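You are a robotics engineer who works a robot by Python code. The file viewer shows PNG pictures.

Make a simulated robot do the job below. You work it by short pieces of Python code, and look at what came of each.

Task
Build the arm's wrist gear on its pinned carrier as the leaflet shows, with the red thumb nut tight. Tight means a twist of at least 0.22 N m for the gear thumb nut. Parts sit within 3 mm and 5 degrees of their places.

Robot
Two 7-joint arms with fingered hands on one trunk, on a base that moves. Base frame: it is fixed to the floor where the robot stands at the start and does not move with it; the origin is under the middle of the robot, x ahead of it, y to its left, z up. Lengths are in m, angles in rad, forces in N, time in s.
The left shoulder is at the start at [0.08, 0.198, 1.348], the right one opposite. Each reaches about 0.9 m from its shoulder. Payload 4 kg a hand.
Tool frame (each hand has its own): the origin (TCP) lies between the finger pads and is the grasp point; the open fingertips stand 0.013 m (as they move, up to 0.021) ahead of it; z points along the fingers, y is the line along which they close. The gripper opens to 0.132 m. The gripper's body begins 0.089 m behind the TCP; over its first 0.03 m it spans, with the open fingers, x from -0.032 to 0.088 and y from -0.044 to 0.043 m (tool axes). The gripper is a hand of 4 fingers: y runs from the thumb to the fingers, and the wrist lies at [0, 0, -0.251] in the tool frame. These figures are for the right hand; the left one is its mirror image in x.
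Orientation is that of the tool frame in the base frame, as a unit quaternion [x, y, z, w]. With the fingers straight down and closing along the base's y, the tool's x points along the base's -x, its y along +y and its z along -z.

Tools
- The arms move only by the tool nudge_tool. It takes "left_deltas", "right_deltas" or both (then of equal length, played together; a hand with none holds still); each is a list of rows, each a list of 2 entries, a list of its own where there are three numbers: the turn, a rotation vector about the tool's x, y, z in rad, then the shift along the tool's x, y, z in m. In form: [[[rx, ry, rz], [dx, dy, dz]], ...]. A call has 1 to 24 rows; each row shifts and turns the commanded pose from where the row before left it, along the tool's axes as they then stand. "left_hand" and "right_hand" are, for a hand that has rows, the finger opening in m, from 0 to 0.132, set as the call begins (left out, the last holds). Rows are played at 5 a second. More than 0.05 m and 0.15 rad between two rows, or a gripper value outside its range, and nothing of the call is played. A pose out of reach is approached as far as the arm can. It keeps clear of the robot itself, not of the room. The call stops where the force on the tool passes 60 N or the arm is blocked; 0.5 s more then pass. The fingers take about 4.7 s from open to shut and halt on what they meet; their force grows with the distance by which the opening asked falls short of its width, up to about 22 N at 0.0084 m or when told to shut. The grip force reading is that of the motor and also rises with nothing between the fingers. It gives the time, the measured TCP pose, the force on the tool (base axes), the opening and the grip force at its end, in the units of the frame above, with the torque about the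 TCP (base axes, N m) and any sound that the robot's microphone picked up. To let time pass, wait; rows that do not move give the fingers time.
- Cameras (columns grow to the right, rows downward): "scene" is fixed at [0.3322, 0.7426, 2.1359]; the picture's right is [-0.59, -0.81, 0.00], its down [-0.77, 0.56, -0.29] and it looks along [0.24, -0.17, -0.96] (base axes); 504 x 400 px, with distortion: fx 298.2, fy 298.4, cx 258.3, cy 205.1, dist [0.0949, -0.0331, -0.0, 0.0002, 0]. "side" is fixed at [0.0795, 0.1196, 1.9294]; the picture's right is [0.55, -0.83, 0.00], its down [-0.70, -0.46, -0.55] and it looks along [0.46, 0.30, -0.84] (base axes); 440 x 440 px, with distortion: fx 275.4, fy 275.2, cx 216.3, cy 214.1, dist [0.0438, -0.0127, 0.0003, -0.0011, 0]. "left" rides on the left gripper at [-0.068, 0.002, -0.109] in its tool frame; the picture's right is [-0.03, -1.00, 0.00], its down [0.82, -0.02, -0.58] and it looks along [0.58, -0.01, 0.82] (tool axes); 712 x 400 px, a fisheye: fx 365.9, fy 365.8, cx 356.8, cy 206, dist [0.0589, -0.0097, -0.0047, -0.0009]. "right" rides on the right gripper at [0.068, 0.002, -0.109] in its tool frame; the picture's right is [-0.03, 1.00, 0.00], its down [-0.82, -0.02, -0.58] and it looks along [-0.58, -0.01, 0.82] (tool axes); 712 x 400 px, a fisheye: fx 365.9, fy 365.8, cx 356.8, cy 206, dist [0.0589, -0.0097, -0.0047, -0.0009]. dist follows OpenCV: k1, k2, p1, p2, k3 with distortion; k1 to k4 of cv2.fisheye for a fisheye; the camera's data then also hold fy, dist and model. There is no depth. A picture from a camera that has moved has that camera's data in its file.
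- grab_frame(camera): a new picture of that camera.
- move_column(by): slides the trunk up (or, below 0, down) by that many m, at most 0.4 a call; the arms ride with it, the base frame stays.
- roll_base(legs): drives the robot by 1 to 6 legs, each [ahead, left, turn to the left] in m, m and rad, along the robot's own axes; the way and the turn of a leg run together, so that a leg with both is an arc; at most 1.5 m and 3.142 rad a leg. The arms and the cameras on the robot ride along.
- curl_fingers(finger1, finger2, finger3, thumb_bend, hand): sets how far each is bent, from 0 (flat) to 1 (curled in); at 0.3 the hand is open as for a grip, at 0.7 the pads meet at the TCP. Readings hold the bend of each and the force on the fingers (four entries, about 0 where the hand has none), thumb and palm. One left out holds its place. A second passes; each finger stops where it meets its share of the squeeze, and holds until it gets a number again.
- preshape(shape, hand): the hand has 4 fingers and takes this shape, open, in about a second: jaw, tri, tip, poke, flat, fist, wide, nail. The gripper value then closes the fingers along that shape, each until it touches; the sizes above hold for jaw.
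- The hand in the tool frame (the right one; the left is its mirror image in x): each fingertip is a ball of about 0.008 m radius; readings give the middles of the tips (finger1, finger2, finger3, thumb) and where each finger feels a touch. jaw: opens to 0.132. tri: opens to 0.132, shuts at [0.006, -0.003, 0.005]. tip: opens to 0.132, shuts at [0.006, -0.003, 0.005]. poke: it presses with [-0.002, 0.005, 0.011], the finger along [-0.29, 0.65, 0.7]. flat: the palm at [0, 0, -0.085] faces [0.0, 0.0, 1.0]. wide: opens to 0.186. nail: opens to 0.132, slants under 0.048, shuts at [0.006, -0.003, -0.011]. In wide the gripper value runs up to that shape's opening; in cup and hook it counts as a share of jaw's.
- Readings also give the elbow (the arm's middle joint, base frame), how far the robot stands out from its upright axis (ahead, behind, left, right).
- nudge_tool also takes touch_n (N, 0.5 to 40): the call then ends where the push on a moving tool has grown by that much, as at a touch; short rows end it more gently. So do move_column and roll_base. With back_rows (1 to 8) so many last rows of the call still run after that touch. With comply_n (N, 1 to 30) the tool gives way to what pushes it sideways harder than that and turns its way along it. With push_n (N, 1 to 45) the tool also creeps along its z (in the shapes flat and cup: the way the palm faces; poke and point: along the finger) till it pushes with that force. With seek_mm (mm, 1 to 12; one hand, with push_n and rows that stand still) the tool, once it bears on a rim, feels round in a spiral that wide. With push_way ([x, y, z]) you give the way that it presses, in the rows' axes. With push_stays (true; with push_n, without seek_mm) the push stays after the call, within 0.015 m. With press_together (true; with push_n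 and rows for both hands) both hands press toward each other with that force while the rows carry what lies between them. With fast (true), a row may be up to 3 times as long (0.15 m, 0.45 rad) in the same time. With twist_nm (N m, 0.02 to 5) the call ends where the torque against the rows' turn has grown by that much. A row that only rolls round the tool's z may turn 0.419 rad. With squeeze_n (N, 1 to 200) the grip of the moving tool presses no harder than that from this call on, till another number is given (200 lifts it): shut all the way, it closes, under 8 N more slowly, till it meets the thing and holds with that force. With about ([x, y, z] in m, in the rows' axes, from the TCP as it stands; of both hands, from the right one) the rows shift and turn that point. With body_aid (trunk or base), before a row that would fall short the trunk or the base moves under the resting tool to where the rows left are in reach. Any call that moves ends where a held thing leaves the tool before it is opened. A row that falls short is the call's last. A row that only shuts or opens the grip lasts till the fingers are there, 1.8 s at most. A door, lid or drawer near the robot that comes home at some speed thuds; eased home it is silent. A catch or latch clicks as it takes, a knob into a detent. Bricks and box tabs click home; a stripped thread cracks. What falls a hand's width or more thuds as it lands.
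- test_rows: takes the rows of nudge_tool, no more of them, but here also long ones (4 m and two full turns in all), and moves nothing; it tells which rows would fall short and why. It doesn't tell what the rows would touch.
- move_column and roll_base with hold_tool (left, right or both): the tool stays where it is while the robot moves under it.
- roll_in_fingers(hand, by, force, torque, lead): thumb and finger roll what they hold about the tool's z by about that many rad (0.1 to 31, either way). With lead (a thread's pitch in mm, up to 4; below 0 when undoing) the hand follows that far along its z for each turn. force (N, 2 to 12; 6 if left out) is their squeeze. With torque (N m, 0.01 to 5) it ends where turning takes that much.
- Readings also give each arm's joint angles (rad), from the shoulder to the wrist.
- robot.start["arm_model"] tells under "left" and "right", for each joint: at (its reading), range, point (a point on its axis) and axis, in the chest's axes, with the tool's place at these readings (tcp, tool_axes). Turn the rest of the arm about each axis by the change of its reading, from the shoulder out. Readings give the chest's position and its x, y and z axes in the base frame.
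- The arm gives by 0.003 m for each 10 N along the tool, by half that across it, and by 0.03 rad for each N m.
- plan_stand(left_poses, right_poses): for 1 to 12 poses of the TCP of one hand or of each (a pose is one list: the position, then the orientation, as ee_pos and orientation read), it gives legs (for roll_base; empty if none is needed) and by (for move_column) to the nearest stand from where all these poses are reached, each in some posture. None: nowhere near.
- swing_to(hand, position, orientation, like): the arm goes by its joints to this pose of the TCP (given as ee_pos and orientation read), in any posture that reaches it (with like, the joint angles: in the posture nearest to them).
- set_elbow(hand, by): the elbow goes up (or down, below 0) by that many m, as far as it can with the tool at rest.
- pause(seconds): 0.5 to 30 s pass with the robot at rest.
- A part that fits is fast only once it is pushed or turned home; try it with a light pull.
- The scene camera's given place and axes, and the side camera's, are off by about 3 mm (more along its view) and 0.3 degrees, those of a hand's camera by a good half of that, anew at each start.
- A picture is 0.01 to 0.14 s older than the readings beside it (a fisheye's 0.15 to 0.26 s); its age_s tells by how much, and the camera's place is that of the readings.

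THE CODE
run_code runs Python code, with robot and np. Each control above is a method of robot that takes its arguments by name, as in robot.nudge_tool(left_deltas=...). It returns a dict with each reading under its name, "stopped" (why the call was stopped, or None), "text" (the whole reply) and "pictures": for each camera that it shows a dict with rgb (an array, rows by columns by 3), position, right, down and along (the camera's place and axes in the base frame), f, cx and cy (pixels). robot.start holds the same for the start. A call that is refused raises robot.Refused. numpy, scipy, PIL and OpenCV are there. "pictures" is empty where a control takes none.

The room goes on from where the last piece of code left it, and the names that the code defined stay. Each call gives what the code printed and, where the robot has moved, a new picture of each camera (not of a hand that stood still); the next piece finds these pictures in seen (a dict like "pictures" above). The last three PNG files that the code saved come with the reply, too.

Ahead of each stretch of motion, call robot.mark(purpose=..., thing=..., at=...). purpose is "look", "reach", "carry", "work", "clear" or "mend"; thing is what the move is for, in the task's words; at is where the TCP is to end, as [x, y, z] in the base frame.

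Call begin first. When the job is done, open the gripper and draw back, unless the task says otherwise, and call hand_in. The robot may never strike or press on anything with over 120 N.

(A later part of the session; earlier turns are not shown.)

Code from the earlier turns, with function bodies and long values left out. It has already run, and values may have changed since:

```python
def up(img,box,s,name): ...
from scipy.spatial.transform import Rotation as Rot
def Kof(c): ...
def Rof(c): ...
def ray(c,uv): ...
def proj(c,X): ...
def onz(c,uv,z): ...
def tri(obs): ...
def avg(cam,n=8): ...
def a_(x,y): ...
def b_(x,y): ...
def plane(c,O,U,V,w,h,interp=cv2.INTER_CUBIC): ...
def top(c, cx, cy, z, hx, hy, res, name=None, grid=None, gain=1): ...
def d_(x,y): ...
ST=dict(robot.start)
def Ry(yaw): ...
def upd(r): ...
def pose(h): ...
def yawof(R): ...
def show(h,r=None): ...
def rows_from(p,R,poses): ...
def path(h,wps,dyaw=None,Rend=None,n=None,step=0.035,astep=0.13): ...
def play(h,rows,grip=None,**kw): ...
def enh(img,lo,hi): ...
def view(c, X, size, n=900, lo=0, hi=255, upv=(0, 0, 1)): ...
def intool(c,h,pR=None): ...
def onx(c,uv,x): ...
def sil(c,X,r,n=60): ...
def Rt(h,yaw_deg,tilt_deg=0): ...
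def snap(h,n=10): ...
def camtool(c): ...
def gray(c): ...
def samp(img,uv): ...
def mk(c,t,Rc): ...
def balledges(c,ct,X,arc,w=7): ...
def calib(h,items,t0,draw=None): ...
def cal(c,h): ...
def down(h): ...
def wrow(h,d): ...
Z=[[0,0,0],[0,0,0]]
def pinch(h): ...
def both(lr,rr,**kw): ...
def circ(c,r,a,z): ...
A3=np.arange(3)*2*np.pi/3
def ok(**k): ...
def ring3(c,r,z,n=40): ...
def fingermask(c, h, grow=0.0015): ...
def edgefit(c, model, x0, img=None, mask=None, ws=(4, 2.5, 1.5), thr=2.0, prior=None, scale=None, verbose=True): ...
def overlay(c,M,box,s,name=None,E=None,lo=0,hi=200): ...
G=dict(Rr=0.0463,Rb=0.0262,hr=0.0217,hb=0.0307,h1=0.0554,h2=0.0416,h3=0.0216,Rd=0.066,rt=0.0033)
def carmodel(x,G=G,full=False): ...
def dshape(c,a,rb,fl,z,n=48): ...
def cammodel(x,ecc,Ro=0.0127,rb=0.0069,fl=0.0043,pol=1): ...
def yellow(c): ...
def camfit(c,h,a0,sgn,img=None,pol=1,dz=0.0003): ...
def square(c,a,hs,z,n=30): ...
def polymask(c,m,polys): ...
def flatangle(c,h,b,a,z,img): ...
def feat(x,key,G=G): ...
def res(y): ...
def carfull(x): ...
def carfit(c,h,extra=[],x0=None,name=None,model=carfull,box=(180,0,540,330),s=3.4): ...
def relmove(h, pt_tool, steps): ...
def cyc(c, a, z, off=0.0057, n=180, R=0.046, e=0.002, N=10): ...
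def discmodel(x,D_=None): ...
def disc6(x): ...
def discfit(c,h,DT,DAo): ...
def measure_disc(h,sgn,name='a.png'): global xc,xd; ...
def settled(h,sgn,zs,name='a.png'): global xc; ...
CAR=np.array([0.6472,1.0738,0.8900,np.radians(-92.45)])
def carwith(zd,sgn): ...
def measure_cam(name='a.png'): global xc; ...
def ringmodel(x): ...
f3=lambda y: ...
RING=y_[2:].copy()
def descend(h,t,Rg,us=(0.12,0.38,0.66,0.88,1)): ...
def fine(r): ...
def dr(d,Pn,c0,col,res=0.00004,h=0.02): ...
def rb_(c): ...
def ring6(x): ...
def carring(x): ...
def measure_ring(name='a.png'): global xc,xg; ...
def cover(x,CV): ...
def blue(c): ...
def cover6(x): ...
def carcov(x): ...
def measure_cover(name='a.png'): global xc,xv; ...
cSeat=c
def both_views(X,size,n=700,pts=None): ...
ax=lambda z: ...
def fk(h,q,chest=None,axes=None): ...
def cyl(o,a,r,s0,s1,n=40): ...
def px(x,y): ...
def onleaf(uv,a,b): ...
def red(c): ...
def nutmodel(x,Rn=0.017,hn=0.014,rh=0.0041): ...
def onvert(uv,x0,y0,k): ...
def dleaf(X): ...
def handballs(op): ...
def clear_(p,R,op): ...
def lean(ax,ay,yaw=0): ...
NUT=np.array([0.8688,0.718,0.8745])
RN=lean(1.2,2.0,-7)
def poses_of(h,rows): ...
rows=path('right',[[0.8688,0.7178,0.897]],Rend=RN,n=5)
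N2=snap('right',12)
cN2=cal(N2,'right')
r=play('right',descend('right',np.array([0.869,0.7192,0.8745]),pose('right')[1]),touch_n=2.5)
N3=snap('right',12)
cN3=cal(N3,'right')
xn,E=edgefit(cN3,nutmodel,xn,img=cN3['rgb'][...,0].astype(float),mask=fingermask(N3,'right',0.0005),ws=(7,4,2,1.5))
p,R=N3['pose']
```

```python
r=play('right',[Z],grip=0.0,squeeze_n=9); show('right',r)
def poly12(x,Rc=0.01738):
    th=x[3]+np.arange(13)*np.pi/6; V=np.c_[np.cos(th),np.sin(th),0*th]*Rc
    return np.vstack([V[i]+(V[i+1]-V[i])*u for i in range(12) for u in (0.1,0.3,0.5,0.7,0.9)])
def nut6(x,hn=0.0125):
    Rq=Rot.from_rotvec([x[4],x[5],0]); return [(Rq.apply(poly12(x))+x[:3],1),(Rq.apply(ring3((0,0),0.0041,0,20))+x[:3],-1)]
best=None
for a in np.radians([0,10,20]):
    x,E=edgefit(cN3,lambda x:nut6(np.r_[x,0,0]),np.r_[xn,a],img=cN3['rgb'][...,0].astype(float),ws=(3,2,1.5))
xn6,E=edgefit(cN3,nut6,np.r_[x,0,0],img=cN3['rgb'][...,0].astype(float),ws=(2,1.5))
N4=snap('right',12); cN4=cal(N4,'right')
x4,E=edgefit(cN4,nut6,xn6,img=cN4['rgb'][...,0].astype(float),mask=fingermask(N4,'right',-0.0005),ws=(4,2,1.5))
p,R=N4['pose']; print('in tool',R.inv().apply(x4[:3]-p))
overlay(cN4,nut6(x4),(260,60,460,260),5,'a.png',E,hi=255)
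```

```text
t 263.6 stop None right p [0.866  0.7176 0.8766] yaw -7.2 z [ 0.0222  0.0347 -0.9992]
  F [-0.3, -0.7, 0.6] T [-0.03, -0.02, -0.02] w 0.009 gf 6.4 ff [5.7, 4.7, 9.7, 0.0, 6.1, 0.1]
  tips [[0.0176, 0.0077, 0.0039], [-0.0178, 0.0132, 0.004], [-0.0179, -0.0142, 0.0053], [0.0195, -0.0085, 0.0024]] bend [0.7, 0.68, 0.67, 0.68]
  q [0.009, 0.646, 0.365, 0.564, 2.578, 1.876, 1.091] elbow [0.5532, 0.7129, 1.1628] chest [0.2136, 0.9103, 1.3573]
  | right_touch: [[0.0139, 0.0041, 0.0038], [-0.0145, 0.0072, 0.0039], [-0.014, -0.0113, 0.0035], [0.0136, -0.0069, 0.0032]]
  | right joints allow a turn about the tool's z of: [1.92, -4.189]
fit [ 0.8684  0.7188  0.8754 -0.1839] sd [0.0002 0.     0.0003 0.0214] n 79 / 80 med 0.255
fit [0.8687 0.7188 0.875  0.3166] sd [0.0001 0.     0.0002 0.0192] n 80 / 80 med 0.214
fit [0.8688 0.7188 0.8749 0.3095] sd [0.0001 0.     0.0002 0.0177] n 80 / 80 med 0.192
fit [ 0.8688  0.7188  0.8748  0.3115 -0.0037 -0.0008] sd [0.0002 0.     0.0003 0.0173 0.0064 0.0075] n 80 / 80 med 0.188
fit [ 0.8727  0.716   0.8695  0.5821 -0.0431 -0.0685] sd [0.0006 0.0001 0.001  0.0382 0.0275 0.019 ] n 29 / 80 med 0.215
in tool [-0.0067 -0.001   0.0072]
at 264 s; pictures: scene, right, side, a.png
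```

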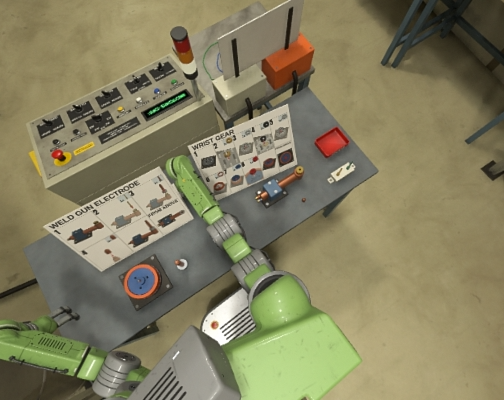

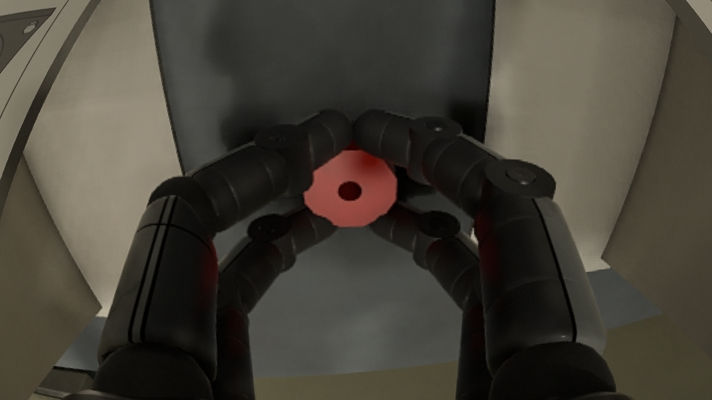

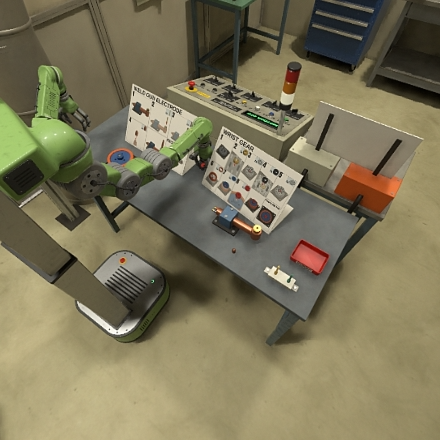

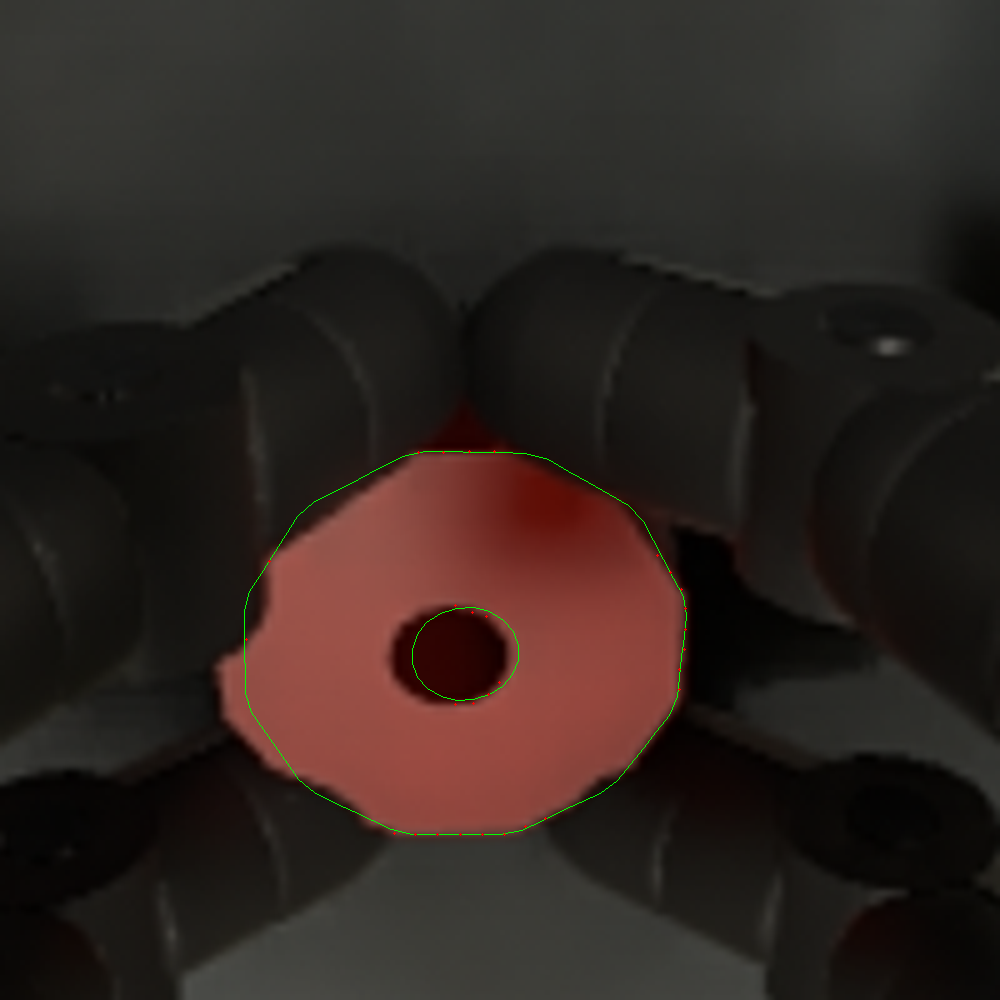

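```python
from scipy import ndimage
def nutfit(c,cc,tilt0=None,sig=0.02,verbose=True):
    p,R=c['pose']; rd=c['rgb'][...,0].astype(float)
    m=(red(c)>35)&(rd>70); lab,n=ndimage.label(m); big=lab==(np.argmax(ndimage.sum(m,lab,range(1,n+1))*np.array([(lab[170:215,325:380]==i).any() for i in range(1,n+1)]))+1)
    hole=ndimage.binary_fill_holes(big)&~big; v,u=ndimage.center_of_mass(hole)
    X=onz(cc,[u,v],(p+R.apply([0,0,0.0014]))[2]); fm=fingermask(dict(c,tips=c['tips'][[0,3]]),'right',-0.0003); best=None
    t0=np.zeros(2) if tilt0 is None else tilt0
    for a in np.radians([0,7.5,15,22.5]):
        x,E=edgefit(cc,nut6,np.r_[X,a,t0],img=rd,mask=fm,ws=(3,2,1.5),prior=lambda y:(y[4:6]-t0)/sig*0.3,verbose=False)
        uv=proj(cc,np.vstack([q[0] for q in nut6(x)])); sc=np.minimum(np.min(np.linalg.norm(E[:,None]-uv[None],axis=2),1),0.8).mean()-0.003*len(E)
        if best is None or sc<best[0]: best=(sc,x)
    x,E=edgefit(cc,nut6,best[1],img=rd,mask=fm,ws=(1.5,),prior=lambda y:(y[4:6]-t0)/sig*0.3,verbose=verbose)
    if verbose: print('nut top in tool',R.inv().apply(x[:3]-p),'axis in tool',R.inv().apply(Rot.from_rotvec([x[4],x[5],0]).apply([0,0,-1])),'angle in tool',np.degrees(x[3]-yawof(R))%30)
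    return x,E
x4,E=nutfit(N4,cN4); overlay(cN4,nut6(x4),(260,60,460,260),5,'a.png',E,hi=255)
p,R=pose('right'); RNh=R
wps=[[0.866,0.7165,0.905],[0.848,0.7135,0.955],[0.812,0.7135,0.995],[0.775,0.725,1.015]]
rows1=path('right',wps,Rend=R,n=11)
for i,(p_,R_) in enumerate(poses_of('right',rows1)): print(i,p_,(clear_(p_,R_,0.011)*1000).round(0))
```

```text
fit [0.868  0.7155 0.8765 0.131  0.0126 0.0213] sd [0.0003 0.0001 0.0004 0.0297 0.0111 0.009 ] n 53 / 80 med 0.227
nut top in tool [-0.0023 -0.0019  0.    ] axis in tool [ 0.0404 -0.0274  0.9988] angle in tool 14.70941317337193
0 [0.866  0.7173 0.8843] [23. 15. 21. 19. 20. 19. 26. 31.]
1 [0.866  0.7167 0.8996] [18. 12. 21. 24. 16. 19. 26. 36.]
2 [0.8643 0.7157 0.9182] [14. 12. 21. 31. 11. 18. 26. 44.]
3 [0.8575 0.7143 0.9366] [ 8. 14. 23. 45.  7. 16. 28. 55.]
4 [0.8487 0.7135 0.9536] [ 3. 17. 28. 60.  9. 17. 34. 69.]
5 [0.8384 0.7135 0.9693] [11. 19. 35. 76.  5. 26. 44. 85.]
6 [0.8251 0.7135 0.9839] [  7.  29.  48.  94.  15.  40.  57. 102.]
7 [0.8107 0.7135 0.9959] [ 17.  43.  62. 111.  26.  57.  72. 120.]
8 [0.7954 0.7169 1.0058] [ 27.  58.  75. 127.  41.  75.  89. 137.]
9 [0.782  0.7221 1.0123] [ 36.  71.  86. 139.  56.  90. 104. 153.]
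10 [0.775 0.725 1.015] [ 41.  77.  92. 145.  64.  98. 112. 160.]
at 264 s; pictures: a.png
```

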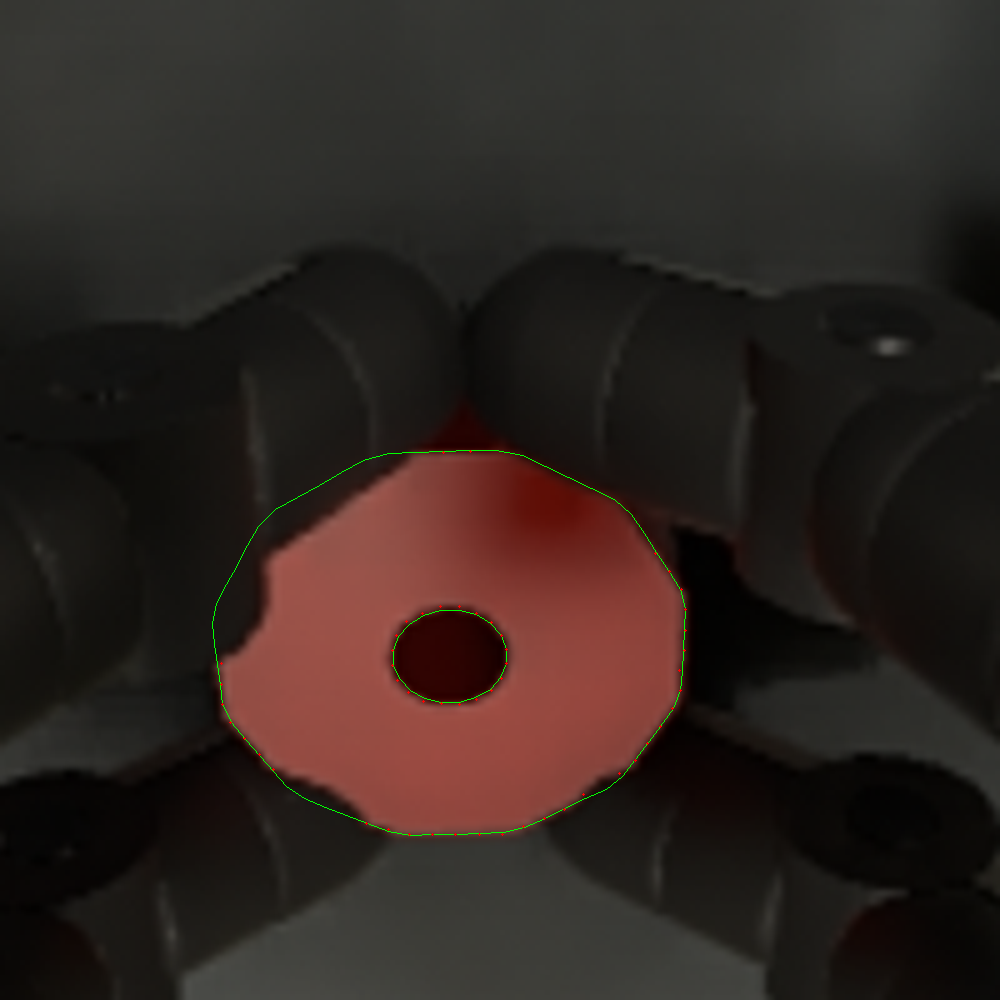

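```python
wps=[[0.8675,0.7155,0.92],[0.863,0.7128,0.955],[0.847,0.7118,0.992],[0.815,0.713,1.025],[0.78,0.725,1.04]]
rows1=path('right',wps,Rend=RNh,n=13)
print([ (clear_(p_,R_,0.011).min()*1000).round(0) for p_,R_ in poses_of('right',rows1)])
robot.mark(purpose='carry',thing='red thumb nut',at=[0.647,1.074,0.958])
r=play('right',rows1); show('right',r); fine(r)
N5=snap('right',16); cN5=cal(N5,'right'); x5,E=nutfit(N5,cN5); overlay(cN5,nut6(x5),(260,60,460,260),5,'a.png',E,hi=255)
```

```text
[np.float64(15.0), np.float64(13.0), np.float64(12.0), np.float64(9.0), np.float64(7.0), np.float64(4.0), np.float64(5.0), np.float64(8.0), np.float64(13.0), np.float64(24.0), np.float64(34.0), np.float64(43.0), np.float64(48.0)]
t 266.8 stop None right p [0.7814 0.7274 1.0401] yaw -6.6 z [ 0.0218  0.0308 -0.9993]
  F [0.2, -0.1, -1.3] T [0.02, -0.01, 0.0] w 0.007 gf 6.0 ff [5.6, 4.8, 9.2, 0.0, 6.8, 0.0]
  tips [[0.0178, 0.0074, 0.0044], [-0.0186, 0.0121, 0.0056], [-0.0179, -0.0142, 0.0053], [0.019, -0.0081, 0.0038]] bend [0.71, 0.68, 0.66, 0.69]
  q [-0.01, 0.131, 1.244, 0.658, 2.03, 2.697, 0.569] elbow [0.4863, 0.7142, 1.19] chest [0.2141, 0.9102, 1.3522]
  | right_touch: [[0.0144, 0.0038, 0.004], [-0.0146, 0.0084, 0.0048], [-0.0139, -0.0113, 0.0047], [0.0142, -0.0072, 0.0042]]
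  | right joints allow a turn about the tool's z of: [2.443, -3.84]
fit [0.7835 0.7248 1.0398 0.1523 0.0375 0.012 ] sd [0.0003 0.0001 0.0005 0.0313 0.0152 0.0087] n 54 / 80 med 0.276
nut top in tool [-0.0024 -0.0023  0.0002] axis in tool [0.0344 0.0027 0.9994] angle in tool 15.362583772927287
at 267 s; pictures: scene, right, side, a.png
```

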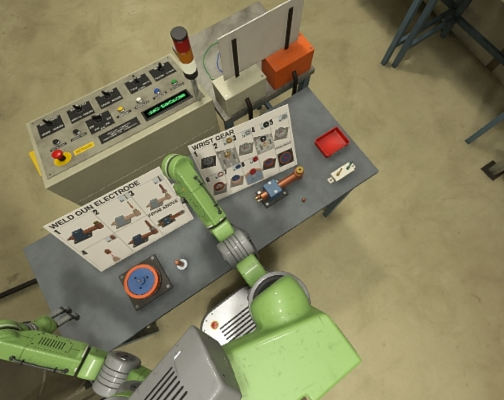

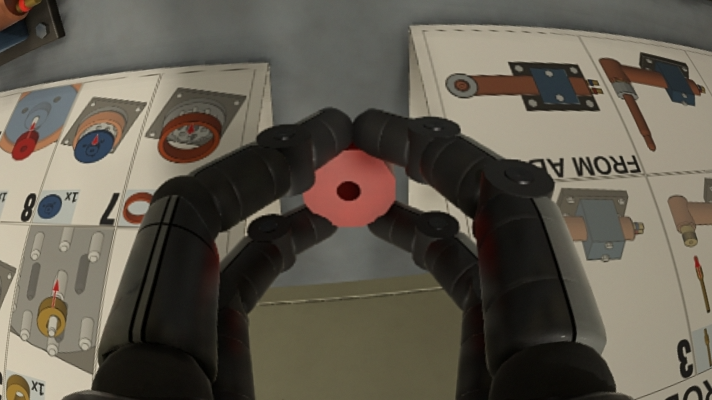

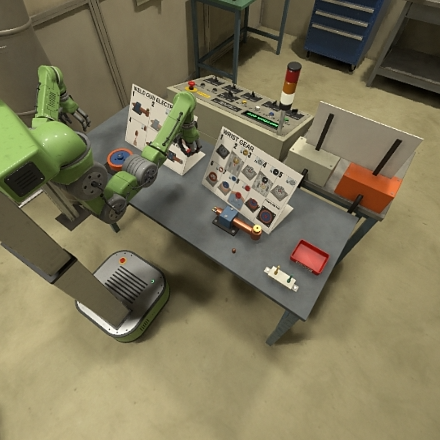

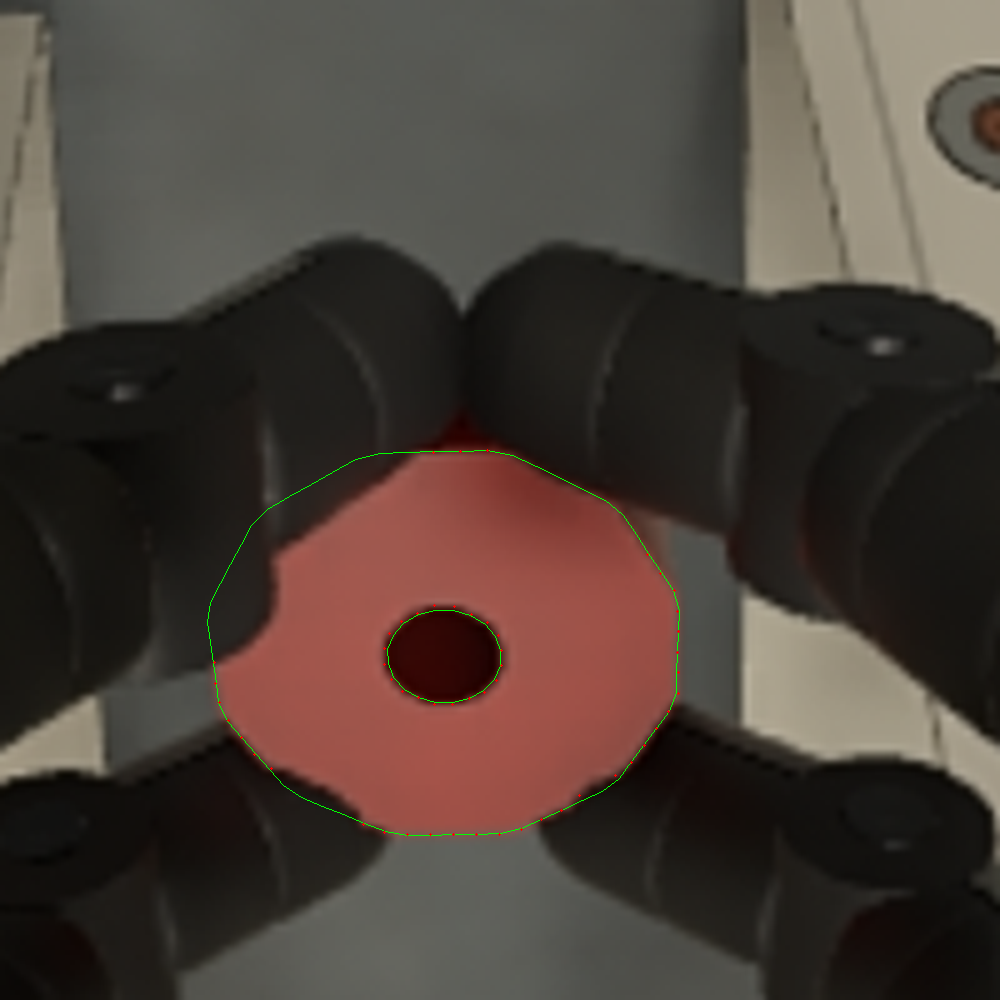

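```python
NT=np.array([-0.0028,-0.0023,0.001]); NA=np.array([0.024,-0.028,1.]);NA/=np.linalg.norm(NA); HN=0.0125
def Rnut(yaw_deg):
    w=np.cross(NA,[0,0,1.]); return Rt('right',yaw_deg)*Rot.from_rotvec(w/np.linalg.norm(w)*np.arcsin(np.linalg.norm(w)))
Rg=Rnut(235); print(Rg.apply(NA))
tgt=np.array([0.647,1.0739,0.969])-Rg.apply(NT)
p,R=pose('right')
rows=path('right',[[0.735,0.80,1.04],[0.69,0.92,1.03],[0.657,1.035,1.005],[tgt[0],tgt[1]-0.004,0.982],tgt],dyaw=np.radians(235)-yawof(R),Rend=Rg,astep=0.135)
print(len(rows),max(np.linalg.norm(r_[0]) for r_ in rows))
ps=poses_of('right',rows); print(min(clear_(p_,R_,0.011).min() for p_,R_ in ps))
ok(right_deltas=rows_from(p,R,ps[1::2]+ps[-1:]))
robot.mark(purpose='carry',thing='red thumb nut',at=[0.647,1.074,0.958])
r=play('right',rows); show('right',r); fine(r)
N6=snap('right',16); cN6=cal(N6,'right'); x6,E=nutfit(N6,cN6); overlay(cN6,nut6(x6),(180,0,540,300),3.5,'a.png',E,hi=255)
```

```text
[-0.  0. -1.]
35 0.12627212929719478
0.04811983288217986
t 274.9 stop None right p [0.6517 1.0752 0.9698] yaw -125.3 z [ 0.0094 -0.0357 -0.9993]
  F [1.0, -0.6, -0.2] T [0.0, -0.02, 0.0] w 0.0071 gf 6.4 ff [5.5, 5.2, 9.2, 0.1, 6.9, 0.0]
  tips [[0.0178, 0.0074, 0.0044], [-0.0186, 0.0121, 0.0056], [-0.0179, -0.0142, 0.0053], [0.019, -0.0081, 0.0038]] bend [0.71, 0.68, 0.66, 0.69]
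  q [-0.801, 0.225, 1.323, 0.166, 2.367, 2.145, -2.47] elbow [0.434, 0.8604, 1.2144] chest [0.2134, 0.9113, 1.3462]
  | right_touch: [[0.014, 0.0047, 0.0041], [-0.0149, 0.0066, 0.0032], [-0.0137, -0.0114, 0.0049], [0.014, -0.0067, 0.0041]]
  | right joints allow a turn about the tool's z of: [5.934, -0.524]
scipy/ndimage/_measurements.py:1550: RuntimeWarning: invalid value encountered in scalar divide
  results = [sum_labels(input * grids[dir].astype(float), labels, index) / normalizer
code91:10: RuntimeWarning: Mean of empty slice.
  uv=proj(cc,np.vstack([q[0] for q in nut6(x)])); sc=np.minimum(np.min(np.linalg.norm(E[:,None]-uv[None],axis=2),1),0.8).mean()-0.003*len(E)
numpy/_core/_methods.py:144: RuntimeWarning: invalid value encountered in scalar divide
  ret = ret.dtype.type(ret / rcount)
fit [0.6386 1.3497 0.9684 0.     0.     0.    ] sd [0.     0.     0.     0.     0.0267 0.0267] n 0 / 80 med 0.0
nut top in tool [ 0.2162 -0.1693 -0.0085] axis in tool [ 0.0236 -0.0283  0.9993] angle in tool 5.312664049264029
at 275 s; pictures: scene, right, side, a.png
```

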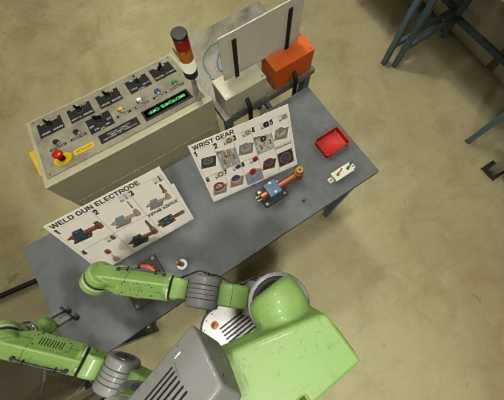

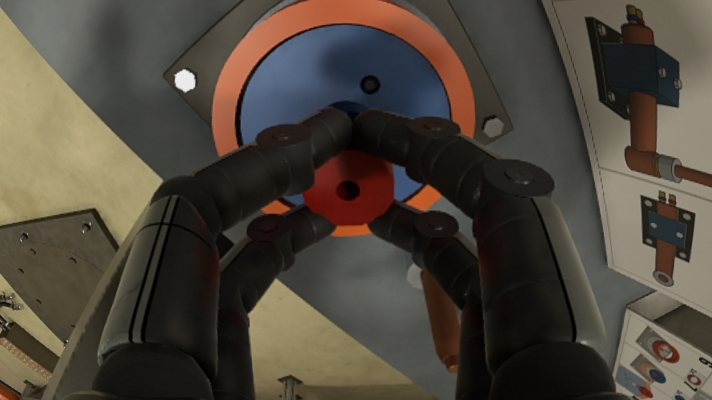

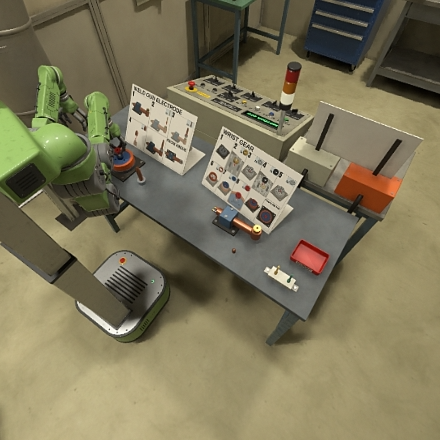

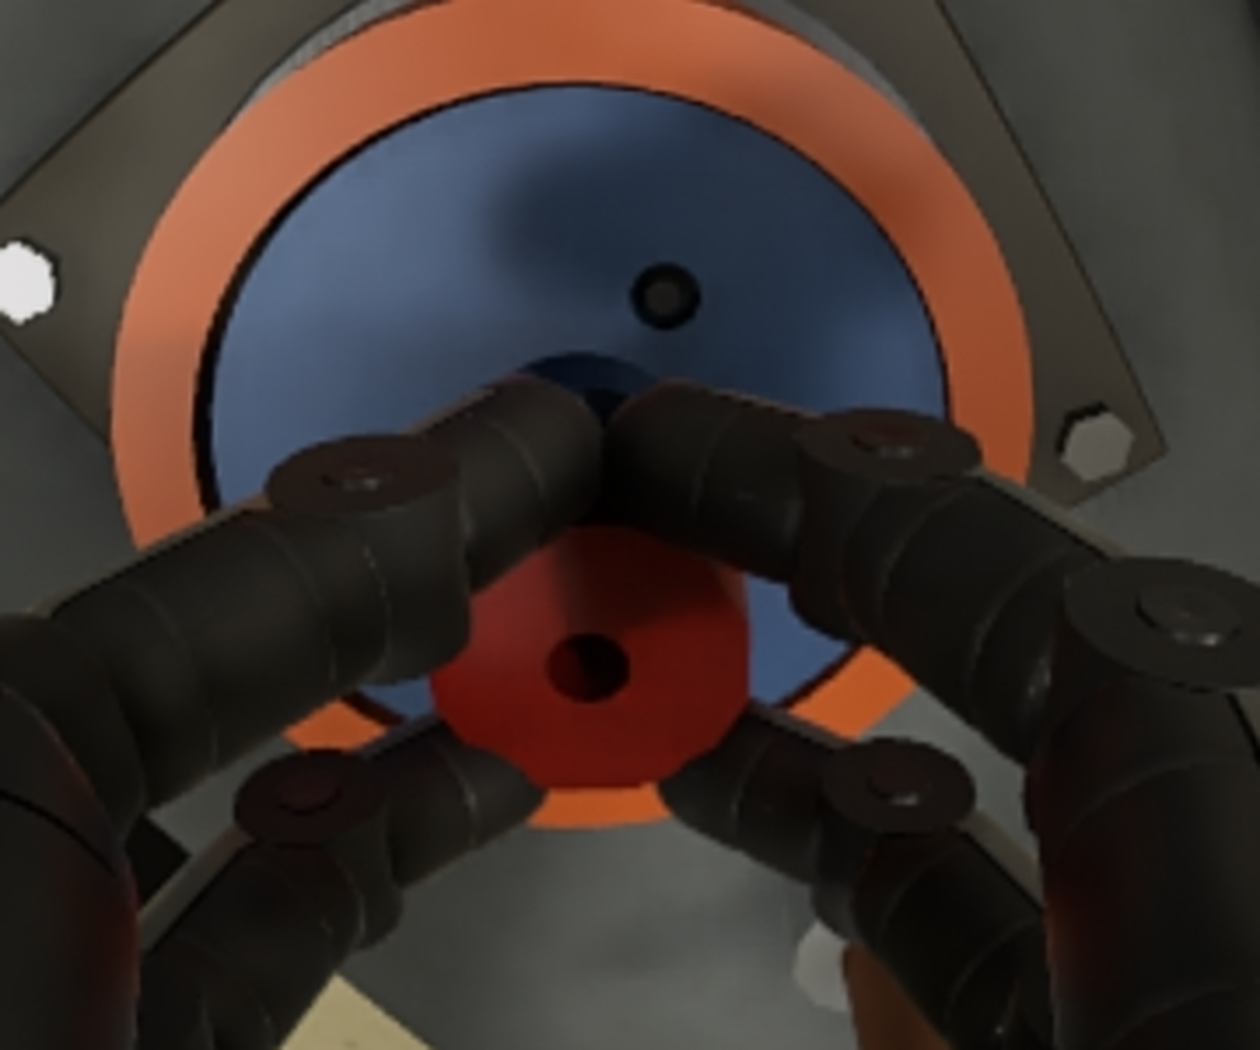

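```python
def asm(x,stud=False):
    # x: cx,cy,z,a, tiltx,tilty, ring dx,dy, cover dx,dy
    a=x[3];M=[(square((0,0),a,G['hs'],G['hP']),-1),(ring3(x[6:8],RING[1],0.030,120),1),(ring3(x[6:8],RING[2],0.030,100),-1),(ring3(x[8:10],0.0503,0.0296,100),1)]
    M+=[(ring3(q,0.0044,0.0296,20),-1) for q in circ(x[8:10],0.026,a+A3,0)]
    if stud: M+=[(ring3((0,0),0.0033,G['h1'],24),1)]
    Rq=Rot.from_rotvec([x[4],x[5],0]); return [(Rq.apply(q)+x[:3],pol) for q,pol in M]
def asmfit(c,ro=(0,-0.0004),sro=0.0005,stud=False,name='a.png',extra=[],mask_polys=[]):
    cc=cal(c,'right'); m=fingermask(c,'right',0.001)
    if mask_polys: m=polymask(cc,m,mask_polys)
    img=c['rgb'][...,0].astype(float); best=None
    pr=lambda y:np.r_[y[4:6]/0.005*0.3,(y[6:8]-np.array(ro))/sro*0.3,y[8:10]/0.0003*0.3]
    for d in [(0,0),(0.002,0),(-0.002,0),(0,0.002),(0,-0.002)]:
        x,E=edgefit(cc,lambda y:asm(np.r_[y,0,0,ro,0,0],stud),CAR+np.r_[d,0.001,0],img=img,mask=m,ws=(5,3,2,1.5),verbose=False)
        if best is None or len(E)>len(best[1]): best=(x,E)
    x,E=edgefit(cc,lambda y:asm(y,stud),np.r_[best[0],0,0,ro,0,0],img=img,mask=m,ws=(2,1.5),prior=pr)
    overlay(cc,asm(x,True)+extra,(140,0,570,300),3,name,E)
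    return x,x[:3]+Rot.from_rotvec([x[4],x[5],0]).apply([0,0,G['h1']])
xs0,st0=asmfit(cSeat,name='b.png'); xs1,st1=asmfit(cSeat,stud=True,name='b.png'); print(st0,st1)
RO2=xs1[6:8]
def nut_refit(c,xprev,cprev):
    (p0,R0),(p,R)=cprev['pose'],c['pose']; D_=R*R0.inv(); ax_=R.apply(NA); t0=np.cross([0,0,-1.],ax_)[:2]
    x0=np.r_[p+D_.apply(xprev[:3]-p0),xprev[3]+yawof(R)-yawof(R0),t0]; fm=fingermask(dict(c,tips=c['tips'][[0,3]]),'right',-0.0003)
    x,E=edgefit(cal(c,'right'),nut6,x0,img=red(c),mask=fm,ws=(3,2,1.5),prior=lambda y:(y[4:6]-t0)/0.01*0.3)
    print('nut top in tool',R.inv().apply(x[:3]-p)); return x
for cq in (N4,N5,N6): xq=nut_refit(cq,x5,N5)
x6=xq; p,R=N6['pose']
xa,stud=asmfit(N6,RO2,0.0002,extra=nut6(x6),mask_polys=[ring3(x6[:2],0.0185,x6[2])])
nb=x6[:3]+R.apply(NA)*HN; print('stud',stud,'nut bottom',nb,'e',stud-nb)
```

```text
fit [ 0.6474  1.0739  0.8913 -1.6182 -0.0028 -0.0013 -0.0004 -0.0005 -0.0001 -0.0003] sd [0.0002 0.0001 0.0001 0.0018 0.0022 0.0021 0.0002 0.0002 0.0002 0.0002] n 229 / 500 med 0.221
fit [ 0.6473  1.0741  0.8912 -1.62   -0.005  -0.0024 -0.0002 -0.0007  0.0001 -0.0005] sd [0.0002 0.0001 0.0001 0.0019 0.0012 0.002  0.0001 0.0001 0.0001 0.0001] n 237 / 524 med 0.226
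[0.6474 1.0741 0.9464] [0.6472 1.0744 0.9463]
fit [0.8679 0.7155 0.8767 0.1145 0.011  0.023 ] sd [0.0003 0.0001 0.0004 0.0272 0.009  0.0084] n 53 / 80 med 0.214
nut top in tool [-0.0021 -0.0018 -0.0002]
fit [0.7833 0.7248 1.0401 0.1611 0.0429 0.0092] sd [0.0003 0.0001 0.0004 0.0285 0.0143 0.0076] n 54 / 80 med 0.269
nut top in tool [-0.0021 -0.0023 -0.    ]
fit [ 0.6478  1.0742  0.9684 -1.9328 -0.0143 -0.0275] sd [0.0002 0.0003 0.0006 0.0357 0.0121 0.0167] n 44 / 80 med 0.269
nut top in tool [-0.003  -0.0026  0.0014]
fit [ 0.6477  1.0757  0.89   -1.6096  0.0052  0.0055 -0.0018 -0.001  -0.0005 -0.0005] sd [0.0001 0.0001 0.0001 0.0014 0.0027 0.003  0.0002 0.0002 0.0002 0.0002] n 213 / 500 med 0.15
stud [0.648  1.0755 0.9451] nut bottom [0.6479 1.0742 0.9559] e [ 0.0002  0.0012 -0.0108]
at 275 s; pictures: b.png, a.png
```

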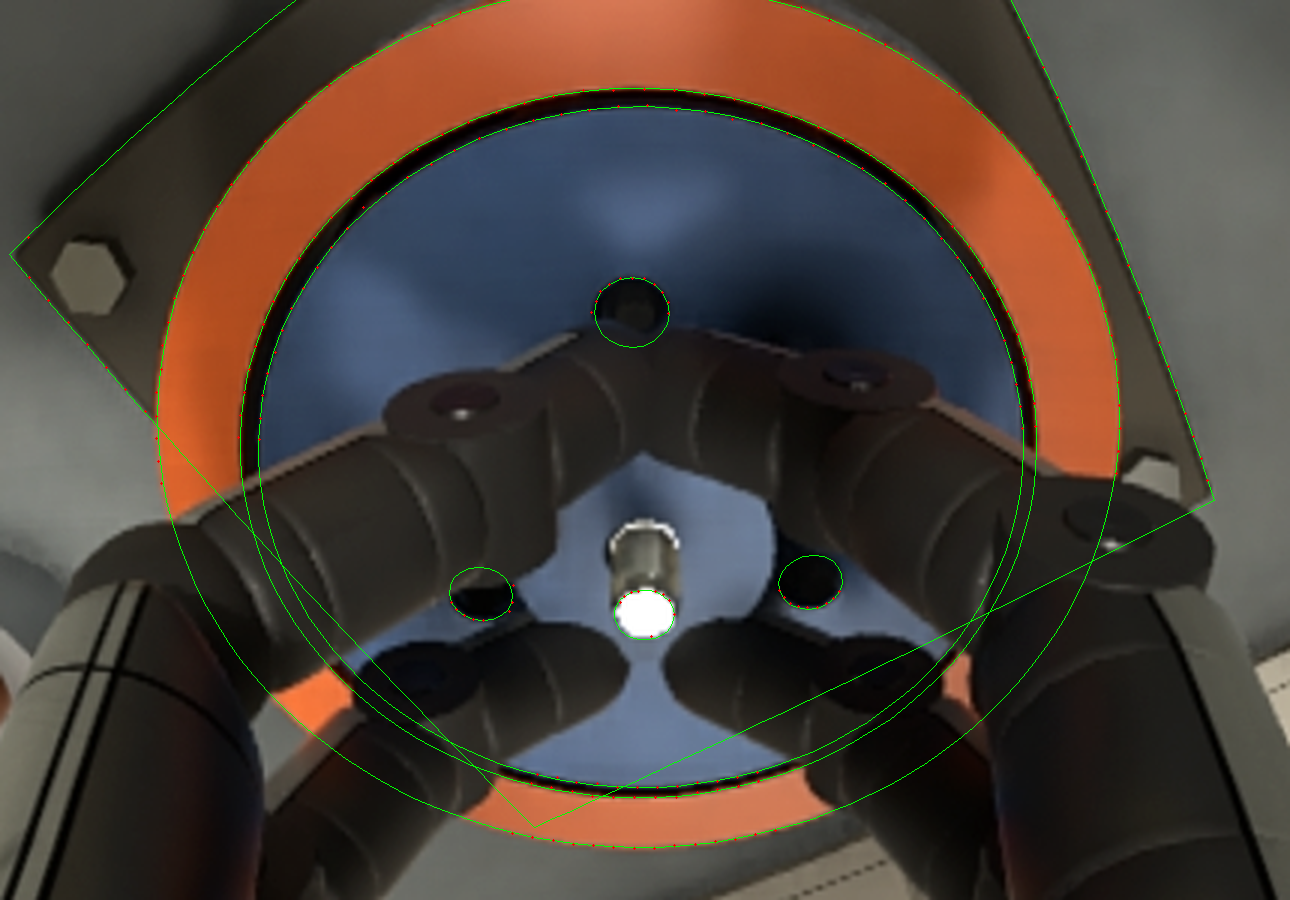

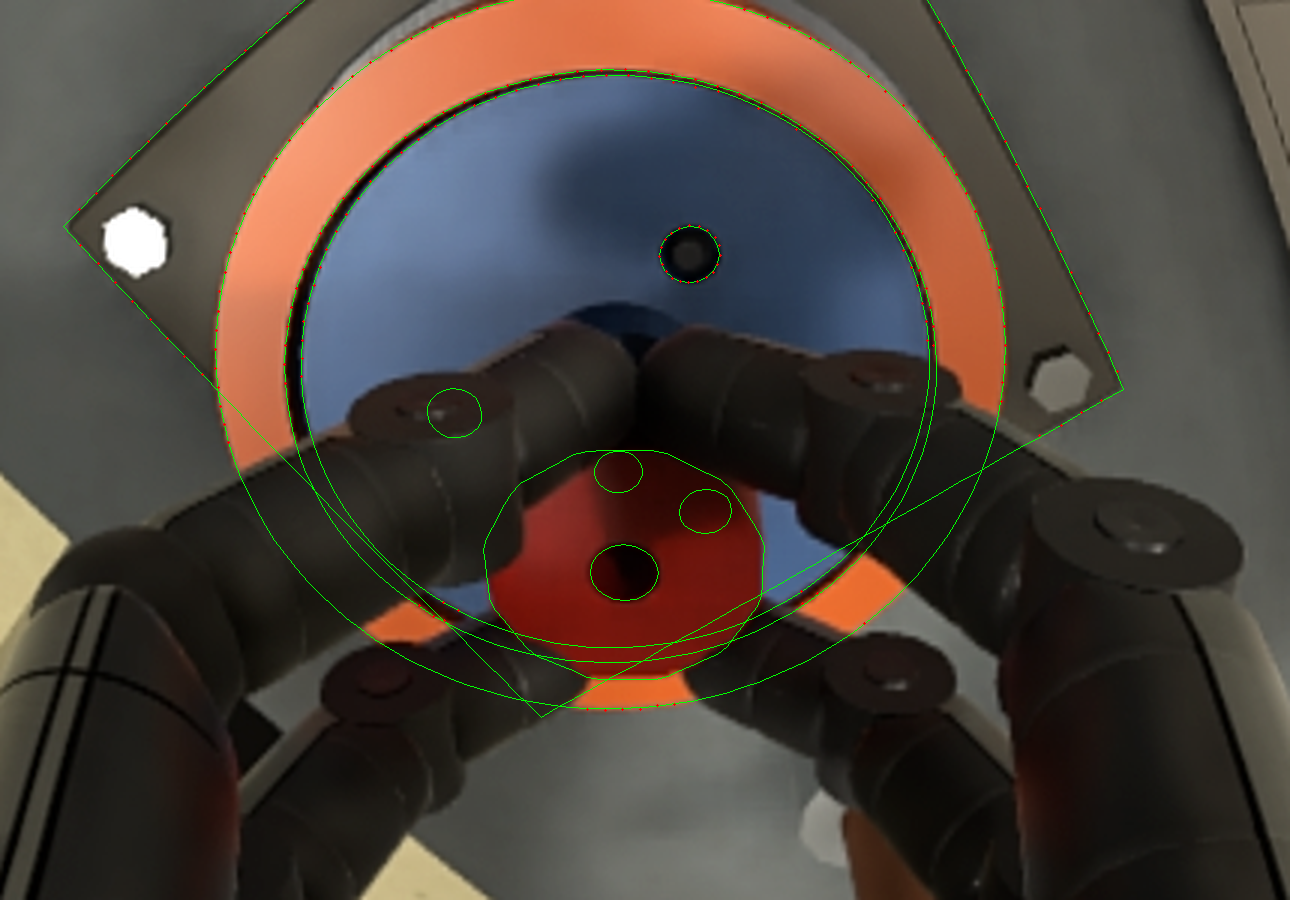

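```python
NT=np.array([-0.0026,-0.0024,0.0008])
def stud_err(c,name='a.png',nut=True):
    p,R=c['pose']; nt=p+R.apply(NT)
    xa,stud=asmfit(c,RO2,0.0004,name=name,extra=[(ring3(nt[:2],0.0041,nt[2]),0)],mask_polys=[ring3(nt[:2],0.0185,nt[2])])
    s=stud[:2]+0.3*(xa[6:8]-RO2)+0.4*(xa[8:10]-[0.0002,0.0001]); nb=nt+R.apply(NA)*HN
    print('stud',s,'e',s-nb[:2],'nut bottom over stud top',nb[2]-stud[2]); return s-nb[:2],nb[2]-stud[2]
e,gap=stud_err(N6)
r=play('right',relmove('right',NT,[((e[0]*.5,e[1]*.5,-0.003),0),((e[0]*.7,e[1]*.7,-0.007),0),((e[0]*.7,e[1]*.7,-0.009),0)]),touch_n=3); show('right',r)
N7=snap('right',16); e,gap=stud_err(N7); x7=nut_refit(N7,x5,N5)
```

```text
fit [ 0.6477  1.0757  0.89   -1.6097  0.0046  0.0058 -0.0018 -0.001  -0.0005 -0.0005] sd [0.0001 0.0001 0.0001 0.0014 0.0025 0.0031 0.0002 0.0002 0.0002 0.0002] n 214 / 500 med 0.15
stud [0.6473 1.0752] e [-0.001   0.0007] nut bottom over stud top 0.011370507898146531
t 276.0 stop None right p [0.6511 1.0738 0.9608] yaw -125.5 z [ 0.0094 -0.0357 -0.9993]
  F [0.4, -0.3, -0.7] T [-0.02, 0.0, 0.03] w 0.0071 gf 6.2 ff [5.4, 5.1, 9.2, 0.0, 6.9, 0.0]
  tips [[0.0178, 0.0074, 0.0044], [-0.0186, 0.0121, 0.0056], [-0.0179, -0.0142, 0.0053], [0.019, -0.0081, 0.0038]] bend [0.71, 0.68, 0.66, 0.69]
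  q [-0.801, 0.215, 1.302, 0.195, 2.367, 2.145, -2.468] elbow [0.4336, 0.8598, 1.2064] chest [0.2131, 0.9108, 1.3418]
  | right_touch: [[0.014, 0.0042, 0.0039], [-0.0152, 0.0068, 0.0037], [-0.0145, -0.0103, 0.0047], [0.0139, -0.0069, 0.0037]]
  | right joints allow a turn about the tool's z of: [5.934, -0.524]
fit [ 0.6474  1.0734  0.8894 -1.6165  0.0019  0.0033 -0.0014 -0.001  -0.0002 -0.0005] sd [0.0001 0.0001 0.0001 0.0014 0.002  0.0024 0.0002 0.0002 0.0002 0.0002] n 217 / 500 med 0.16
stud [0.6471 1.073 ] e [-0.0006 -0.    ] nut bottom over stud top 0.0029154365302096474
fit [ 0.6473  1.073   0.9596 -1.9075 -0.0087 -0.0458] sd [0.0002 0.0003 0.0005 0.0281 0.0087 0.0138] n 51 / 80 med 0.21
nut top in tool [-0.0028 -0.0027  0.0012]
at 276 s; pictures: scene, right, side, a.png
```

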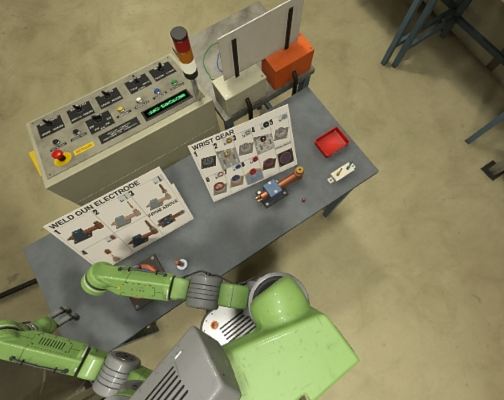

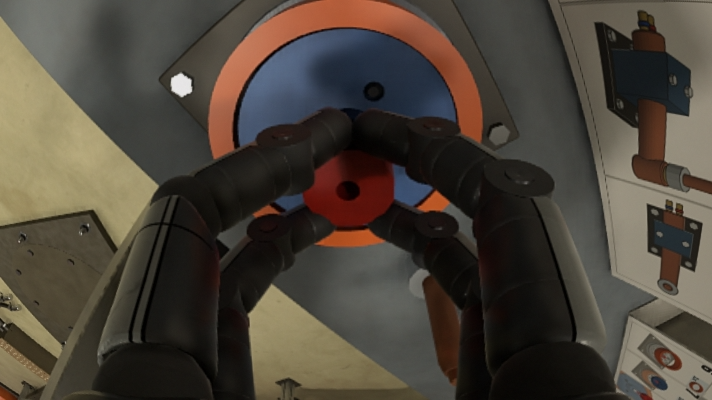

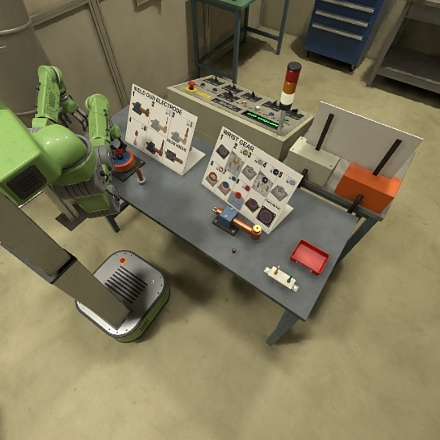

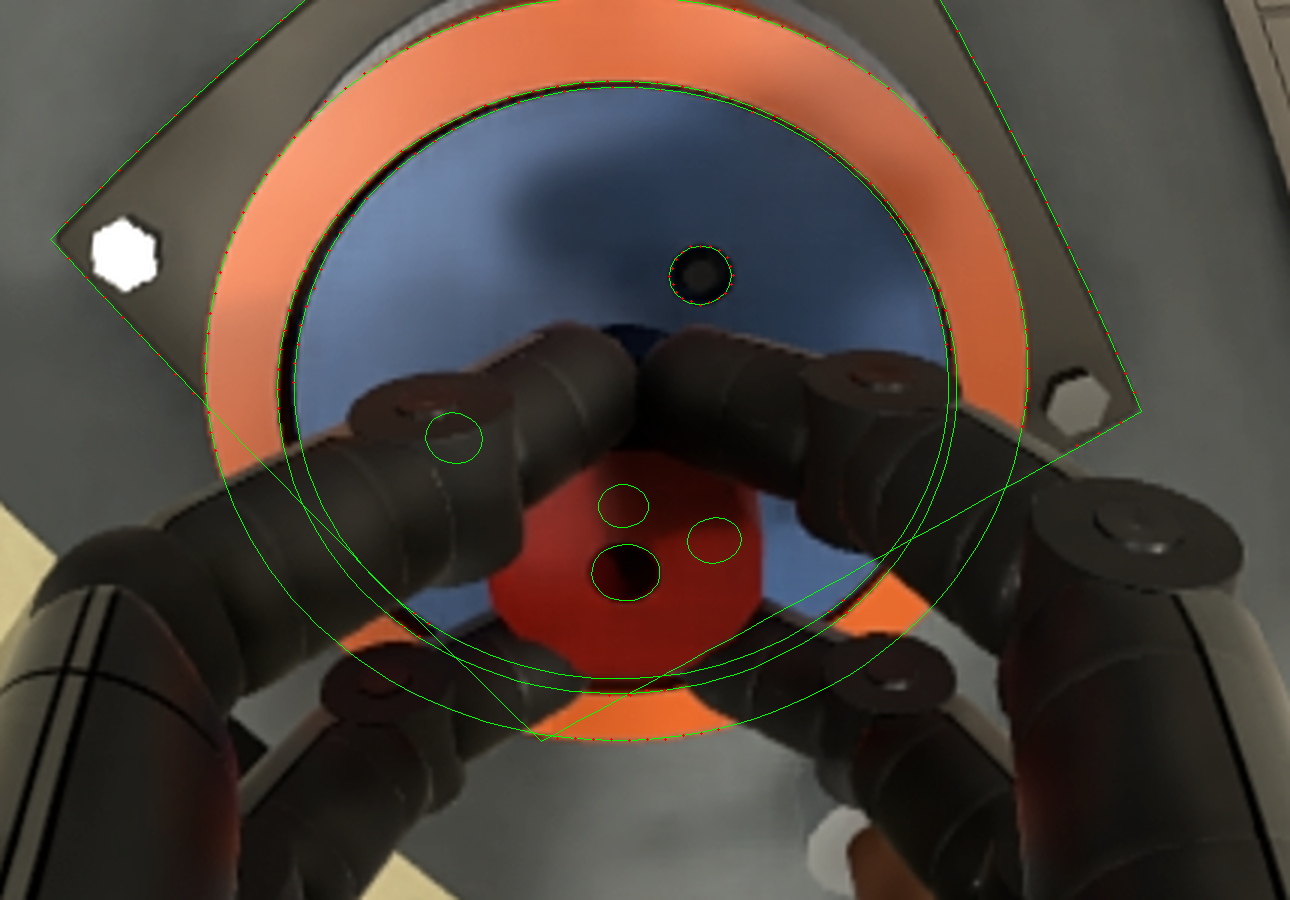

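```python
r=play('right',relmove('right',NT,[((-0.0002,0,-z),0) for z in (0.0015,0.003,0.0045,0.006,0.0075,0.009,0.0105,0.012)]),touch_n=3.5); show('right',r)
N8=snap('right',16); e,gap=stud_err(N8); x8=nut_refit(N8,x5,N5)
```

```text
t 278.2 stop stopped in row 8 (right hand): the force on the tool changed by as much as was asked; the commanded pose now lies on the row's line, as far along as the tool got right p [0.6507 1.0745 0.9517] yaw -125.5 z [ 0.0067 -0.0348 -0.9994]
  F [-2.1, -0.4, -1.1] T [-0.08, 0.09, 0.0] w 0.0082 gf 7.5 ff [7.0, 6.6, 12.0, 0.1, 7.1, 0.1]
  tips [[0.0178, 0.0074, 0.0044], [-0.0176, 0.0125, 0.0042], [-0.0179, -0.0142, 0.0053], [0.0185, -0.0063, 0.0029]] bend [0.71, 0.68, 0.66, 0.69]
  q [-0.801, 0.211, 1.279, 0.206, 2.381, 2.124, -2.454] elbow [0.4321, 0.8611, 1.2042] chest [0.2128, 0.9105, 1.3417]
  | right_touch: [[0.0141, 0.0032, 0.0049], [-0.0143, 0.007, 0.0046], [-0.014, -0.0111, 0.005], [0.0132, -0.0072, 0.0014]]
  | right joints allow a turn about the tool's z of: [5.934, -0.524]
  | stopped in row 8 (right hand): the force on the tool changed by as much as was asked; the commanded pose now lies on the row's line, as far along as the tool got
fit [ 0.6478  1.0748  0.8905 -1.6168  0.0023  0.0016 -0.0012 -0.001   0.     -0.0004] sd [0.0001 0.0001 0.0001 0.0014 0.0018 0.0024 0.0002 0.0002 0.0002 0.0002] n 223 / 500 med 0.158
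stud [0.6475 1.0744] e [0.0003 0.0006] nut bottom over stud top -0.007213248389094096
fit [ 0.6475  1.0739  0.9512 -1.9053  0.0026  0.0054] sd [0.0002 0.0003 0.0005 0.029  0.0082 0.0099] n 52 / 80 med 0.21
nut top in tool [-0.0024 -0.0022  0.0005]
at 278 s; pictures: scene, right, side, a.png
```

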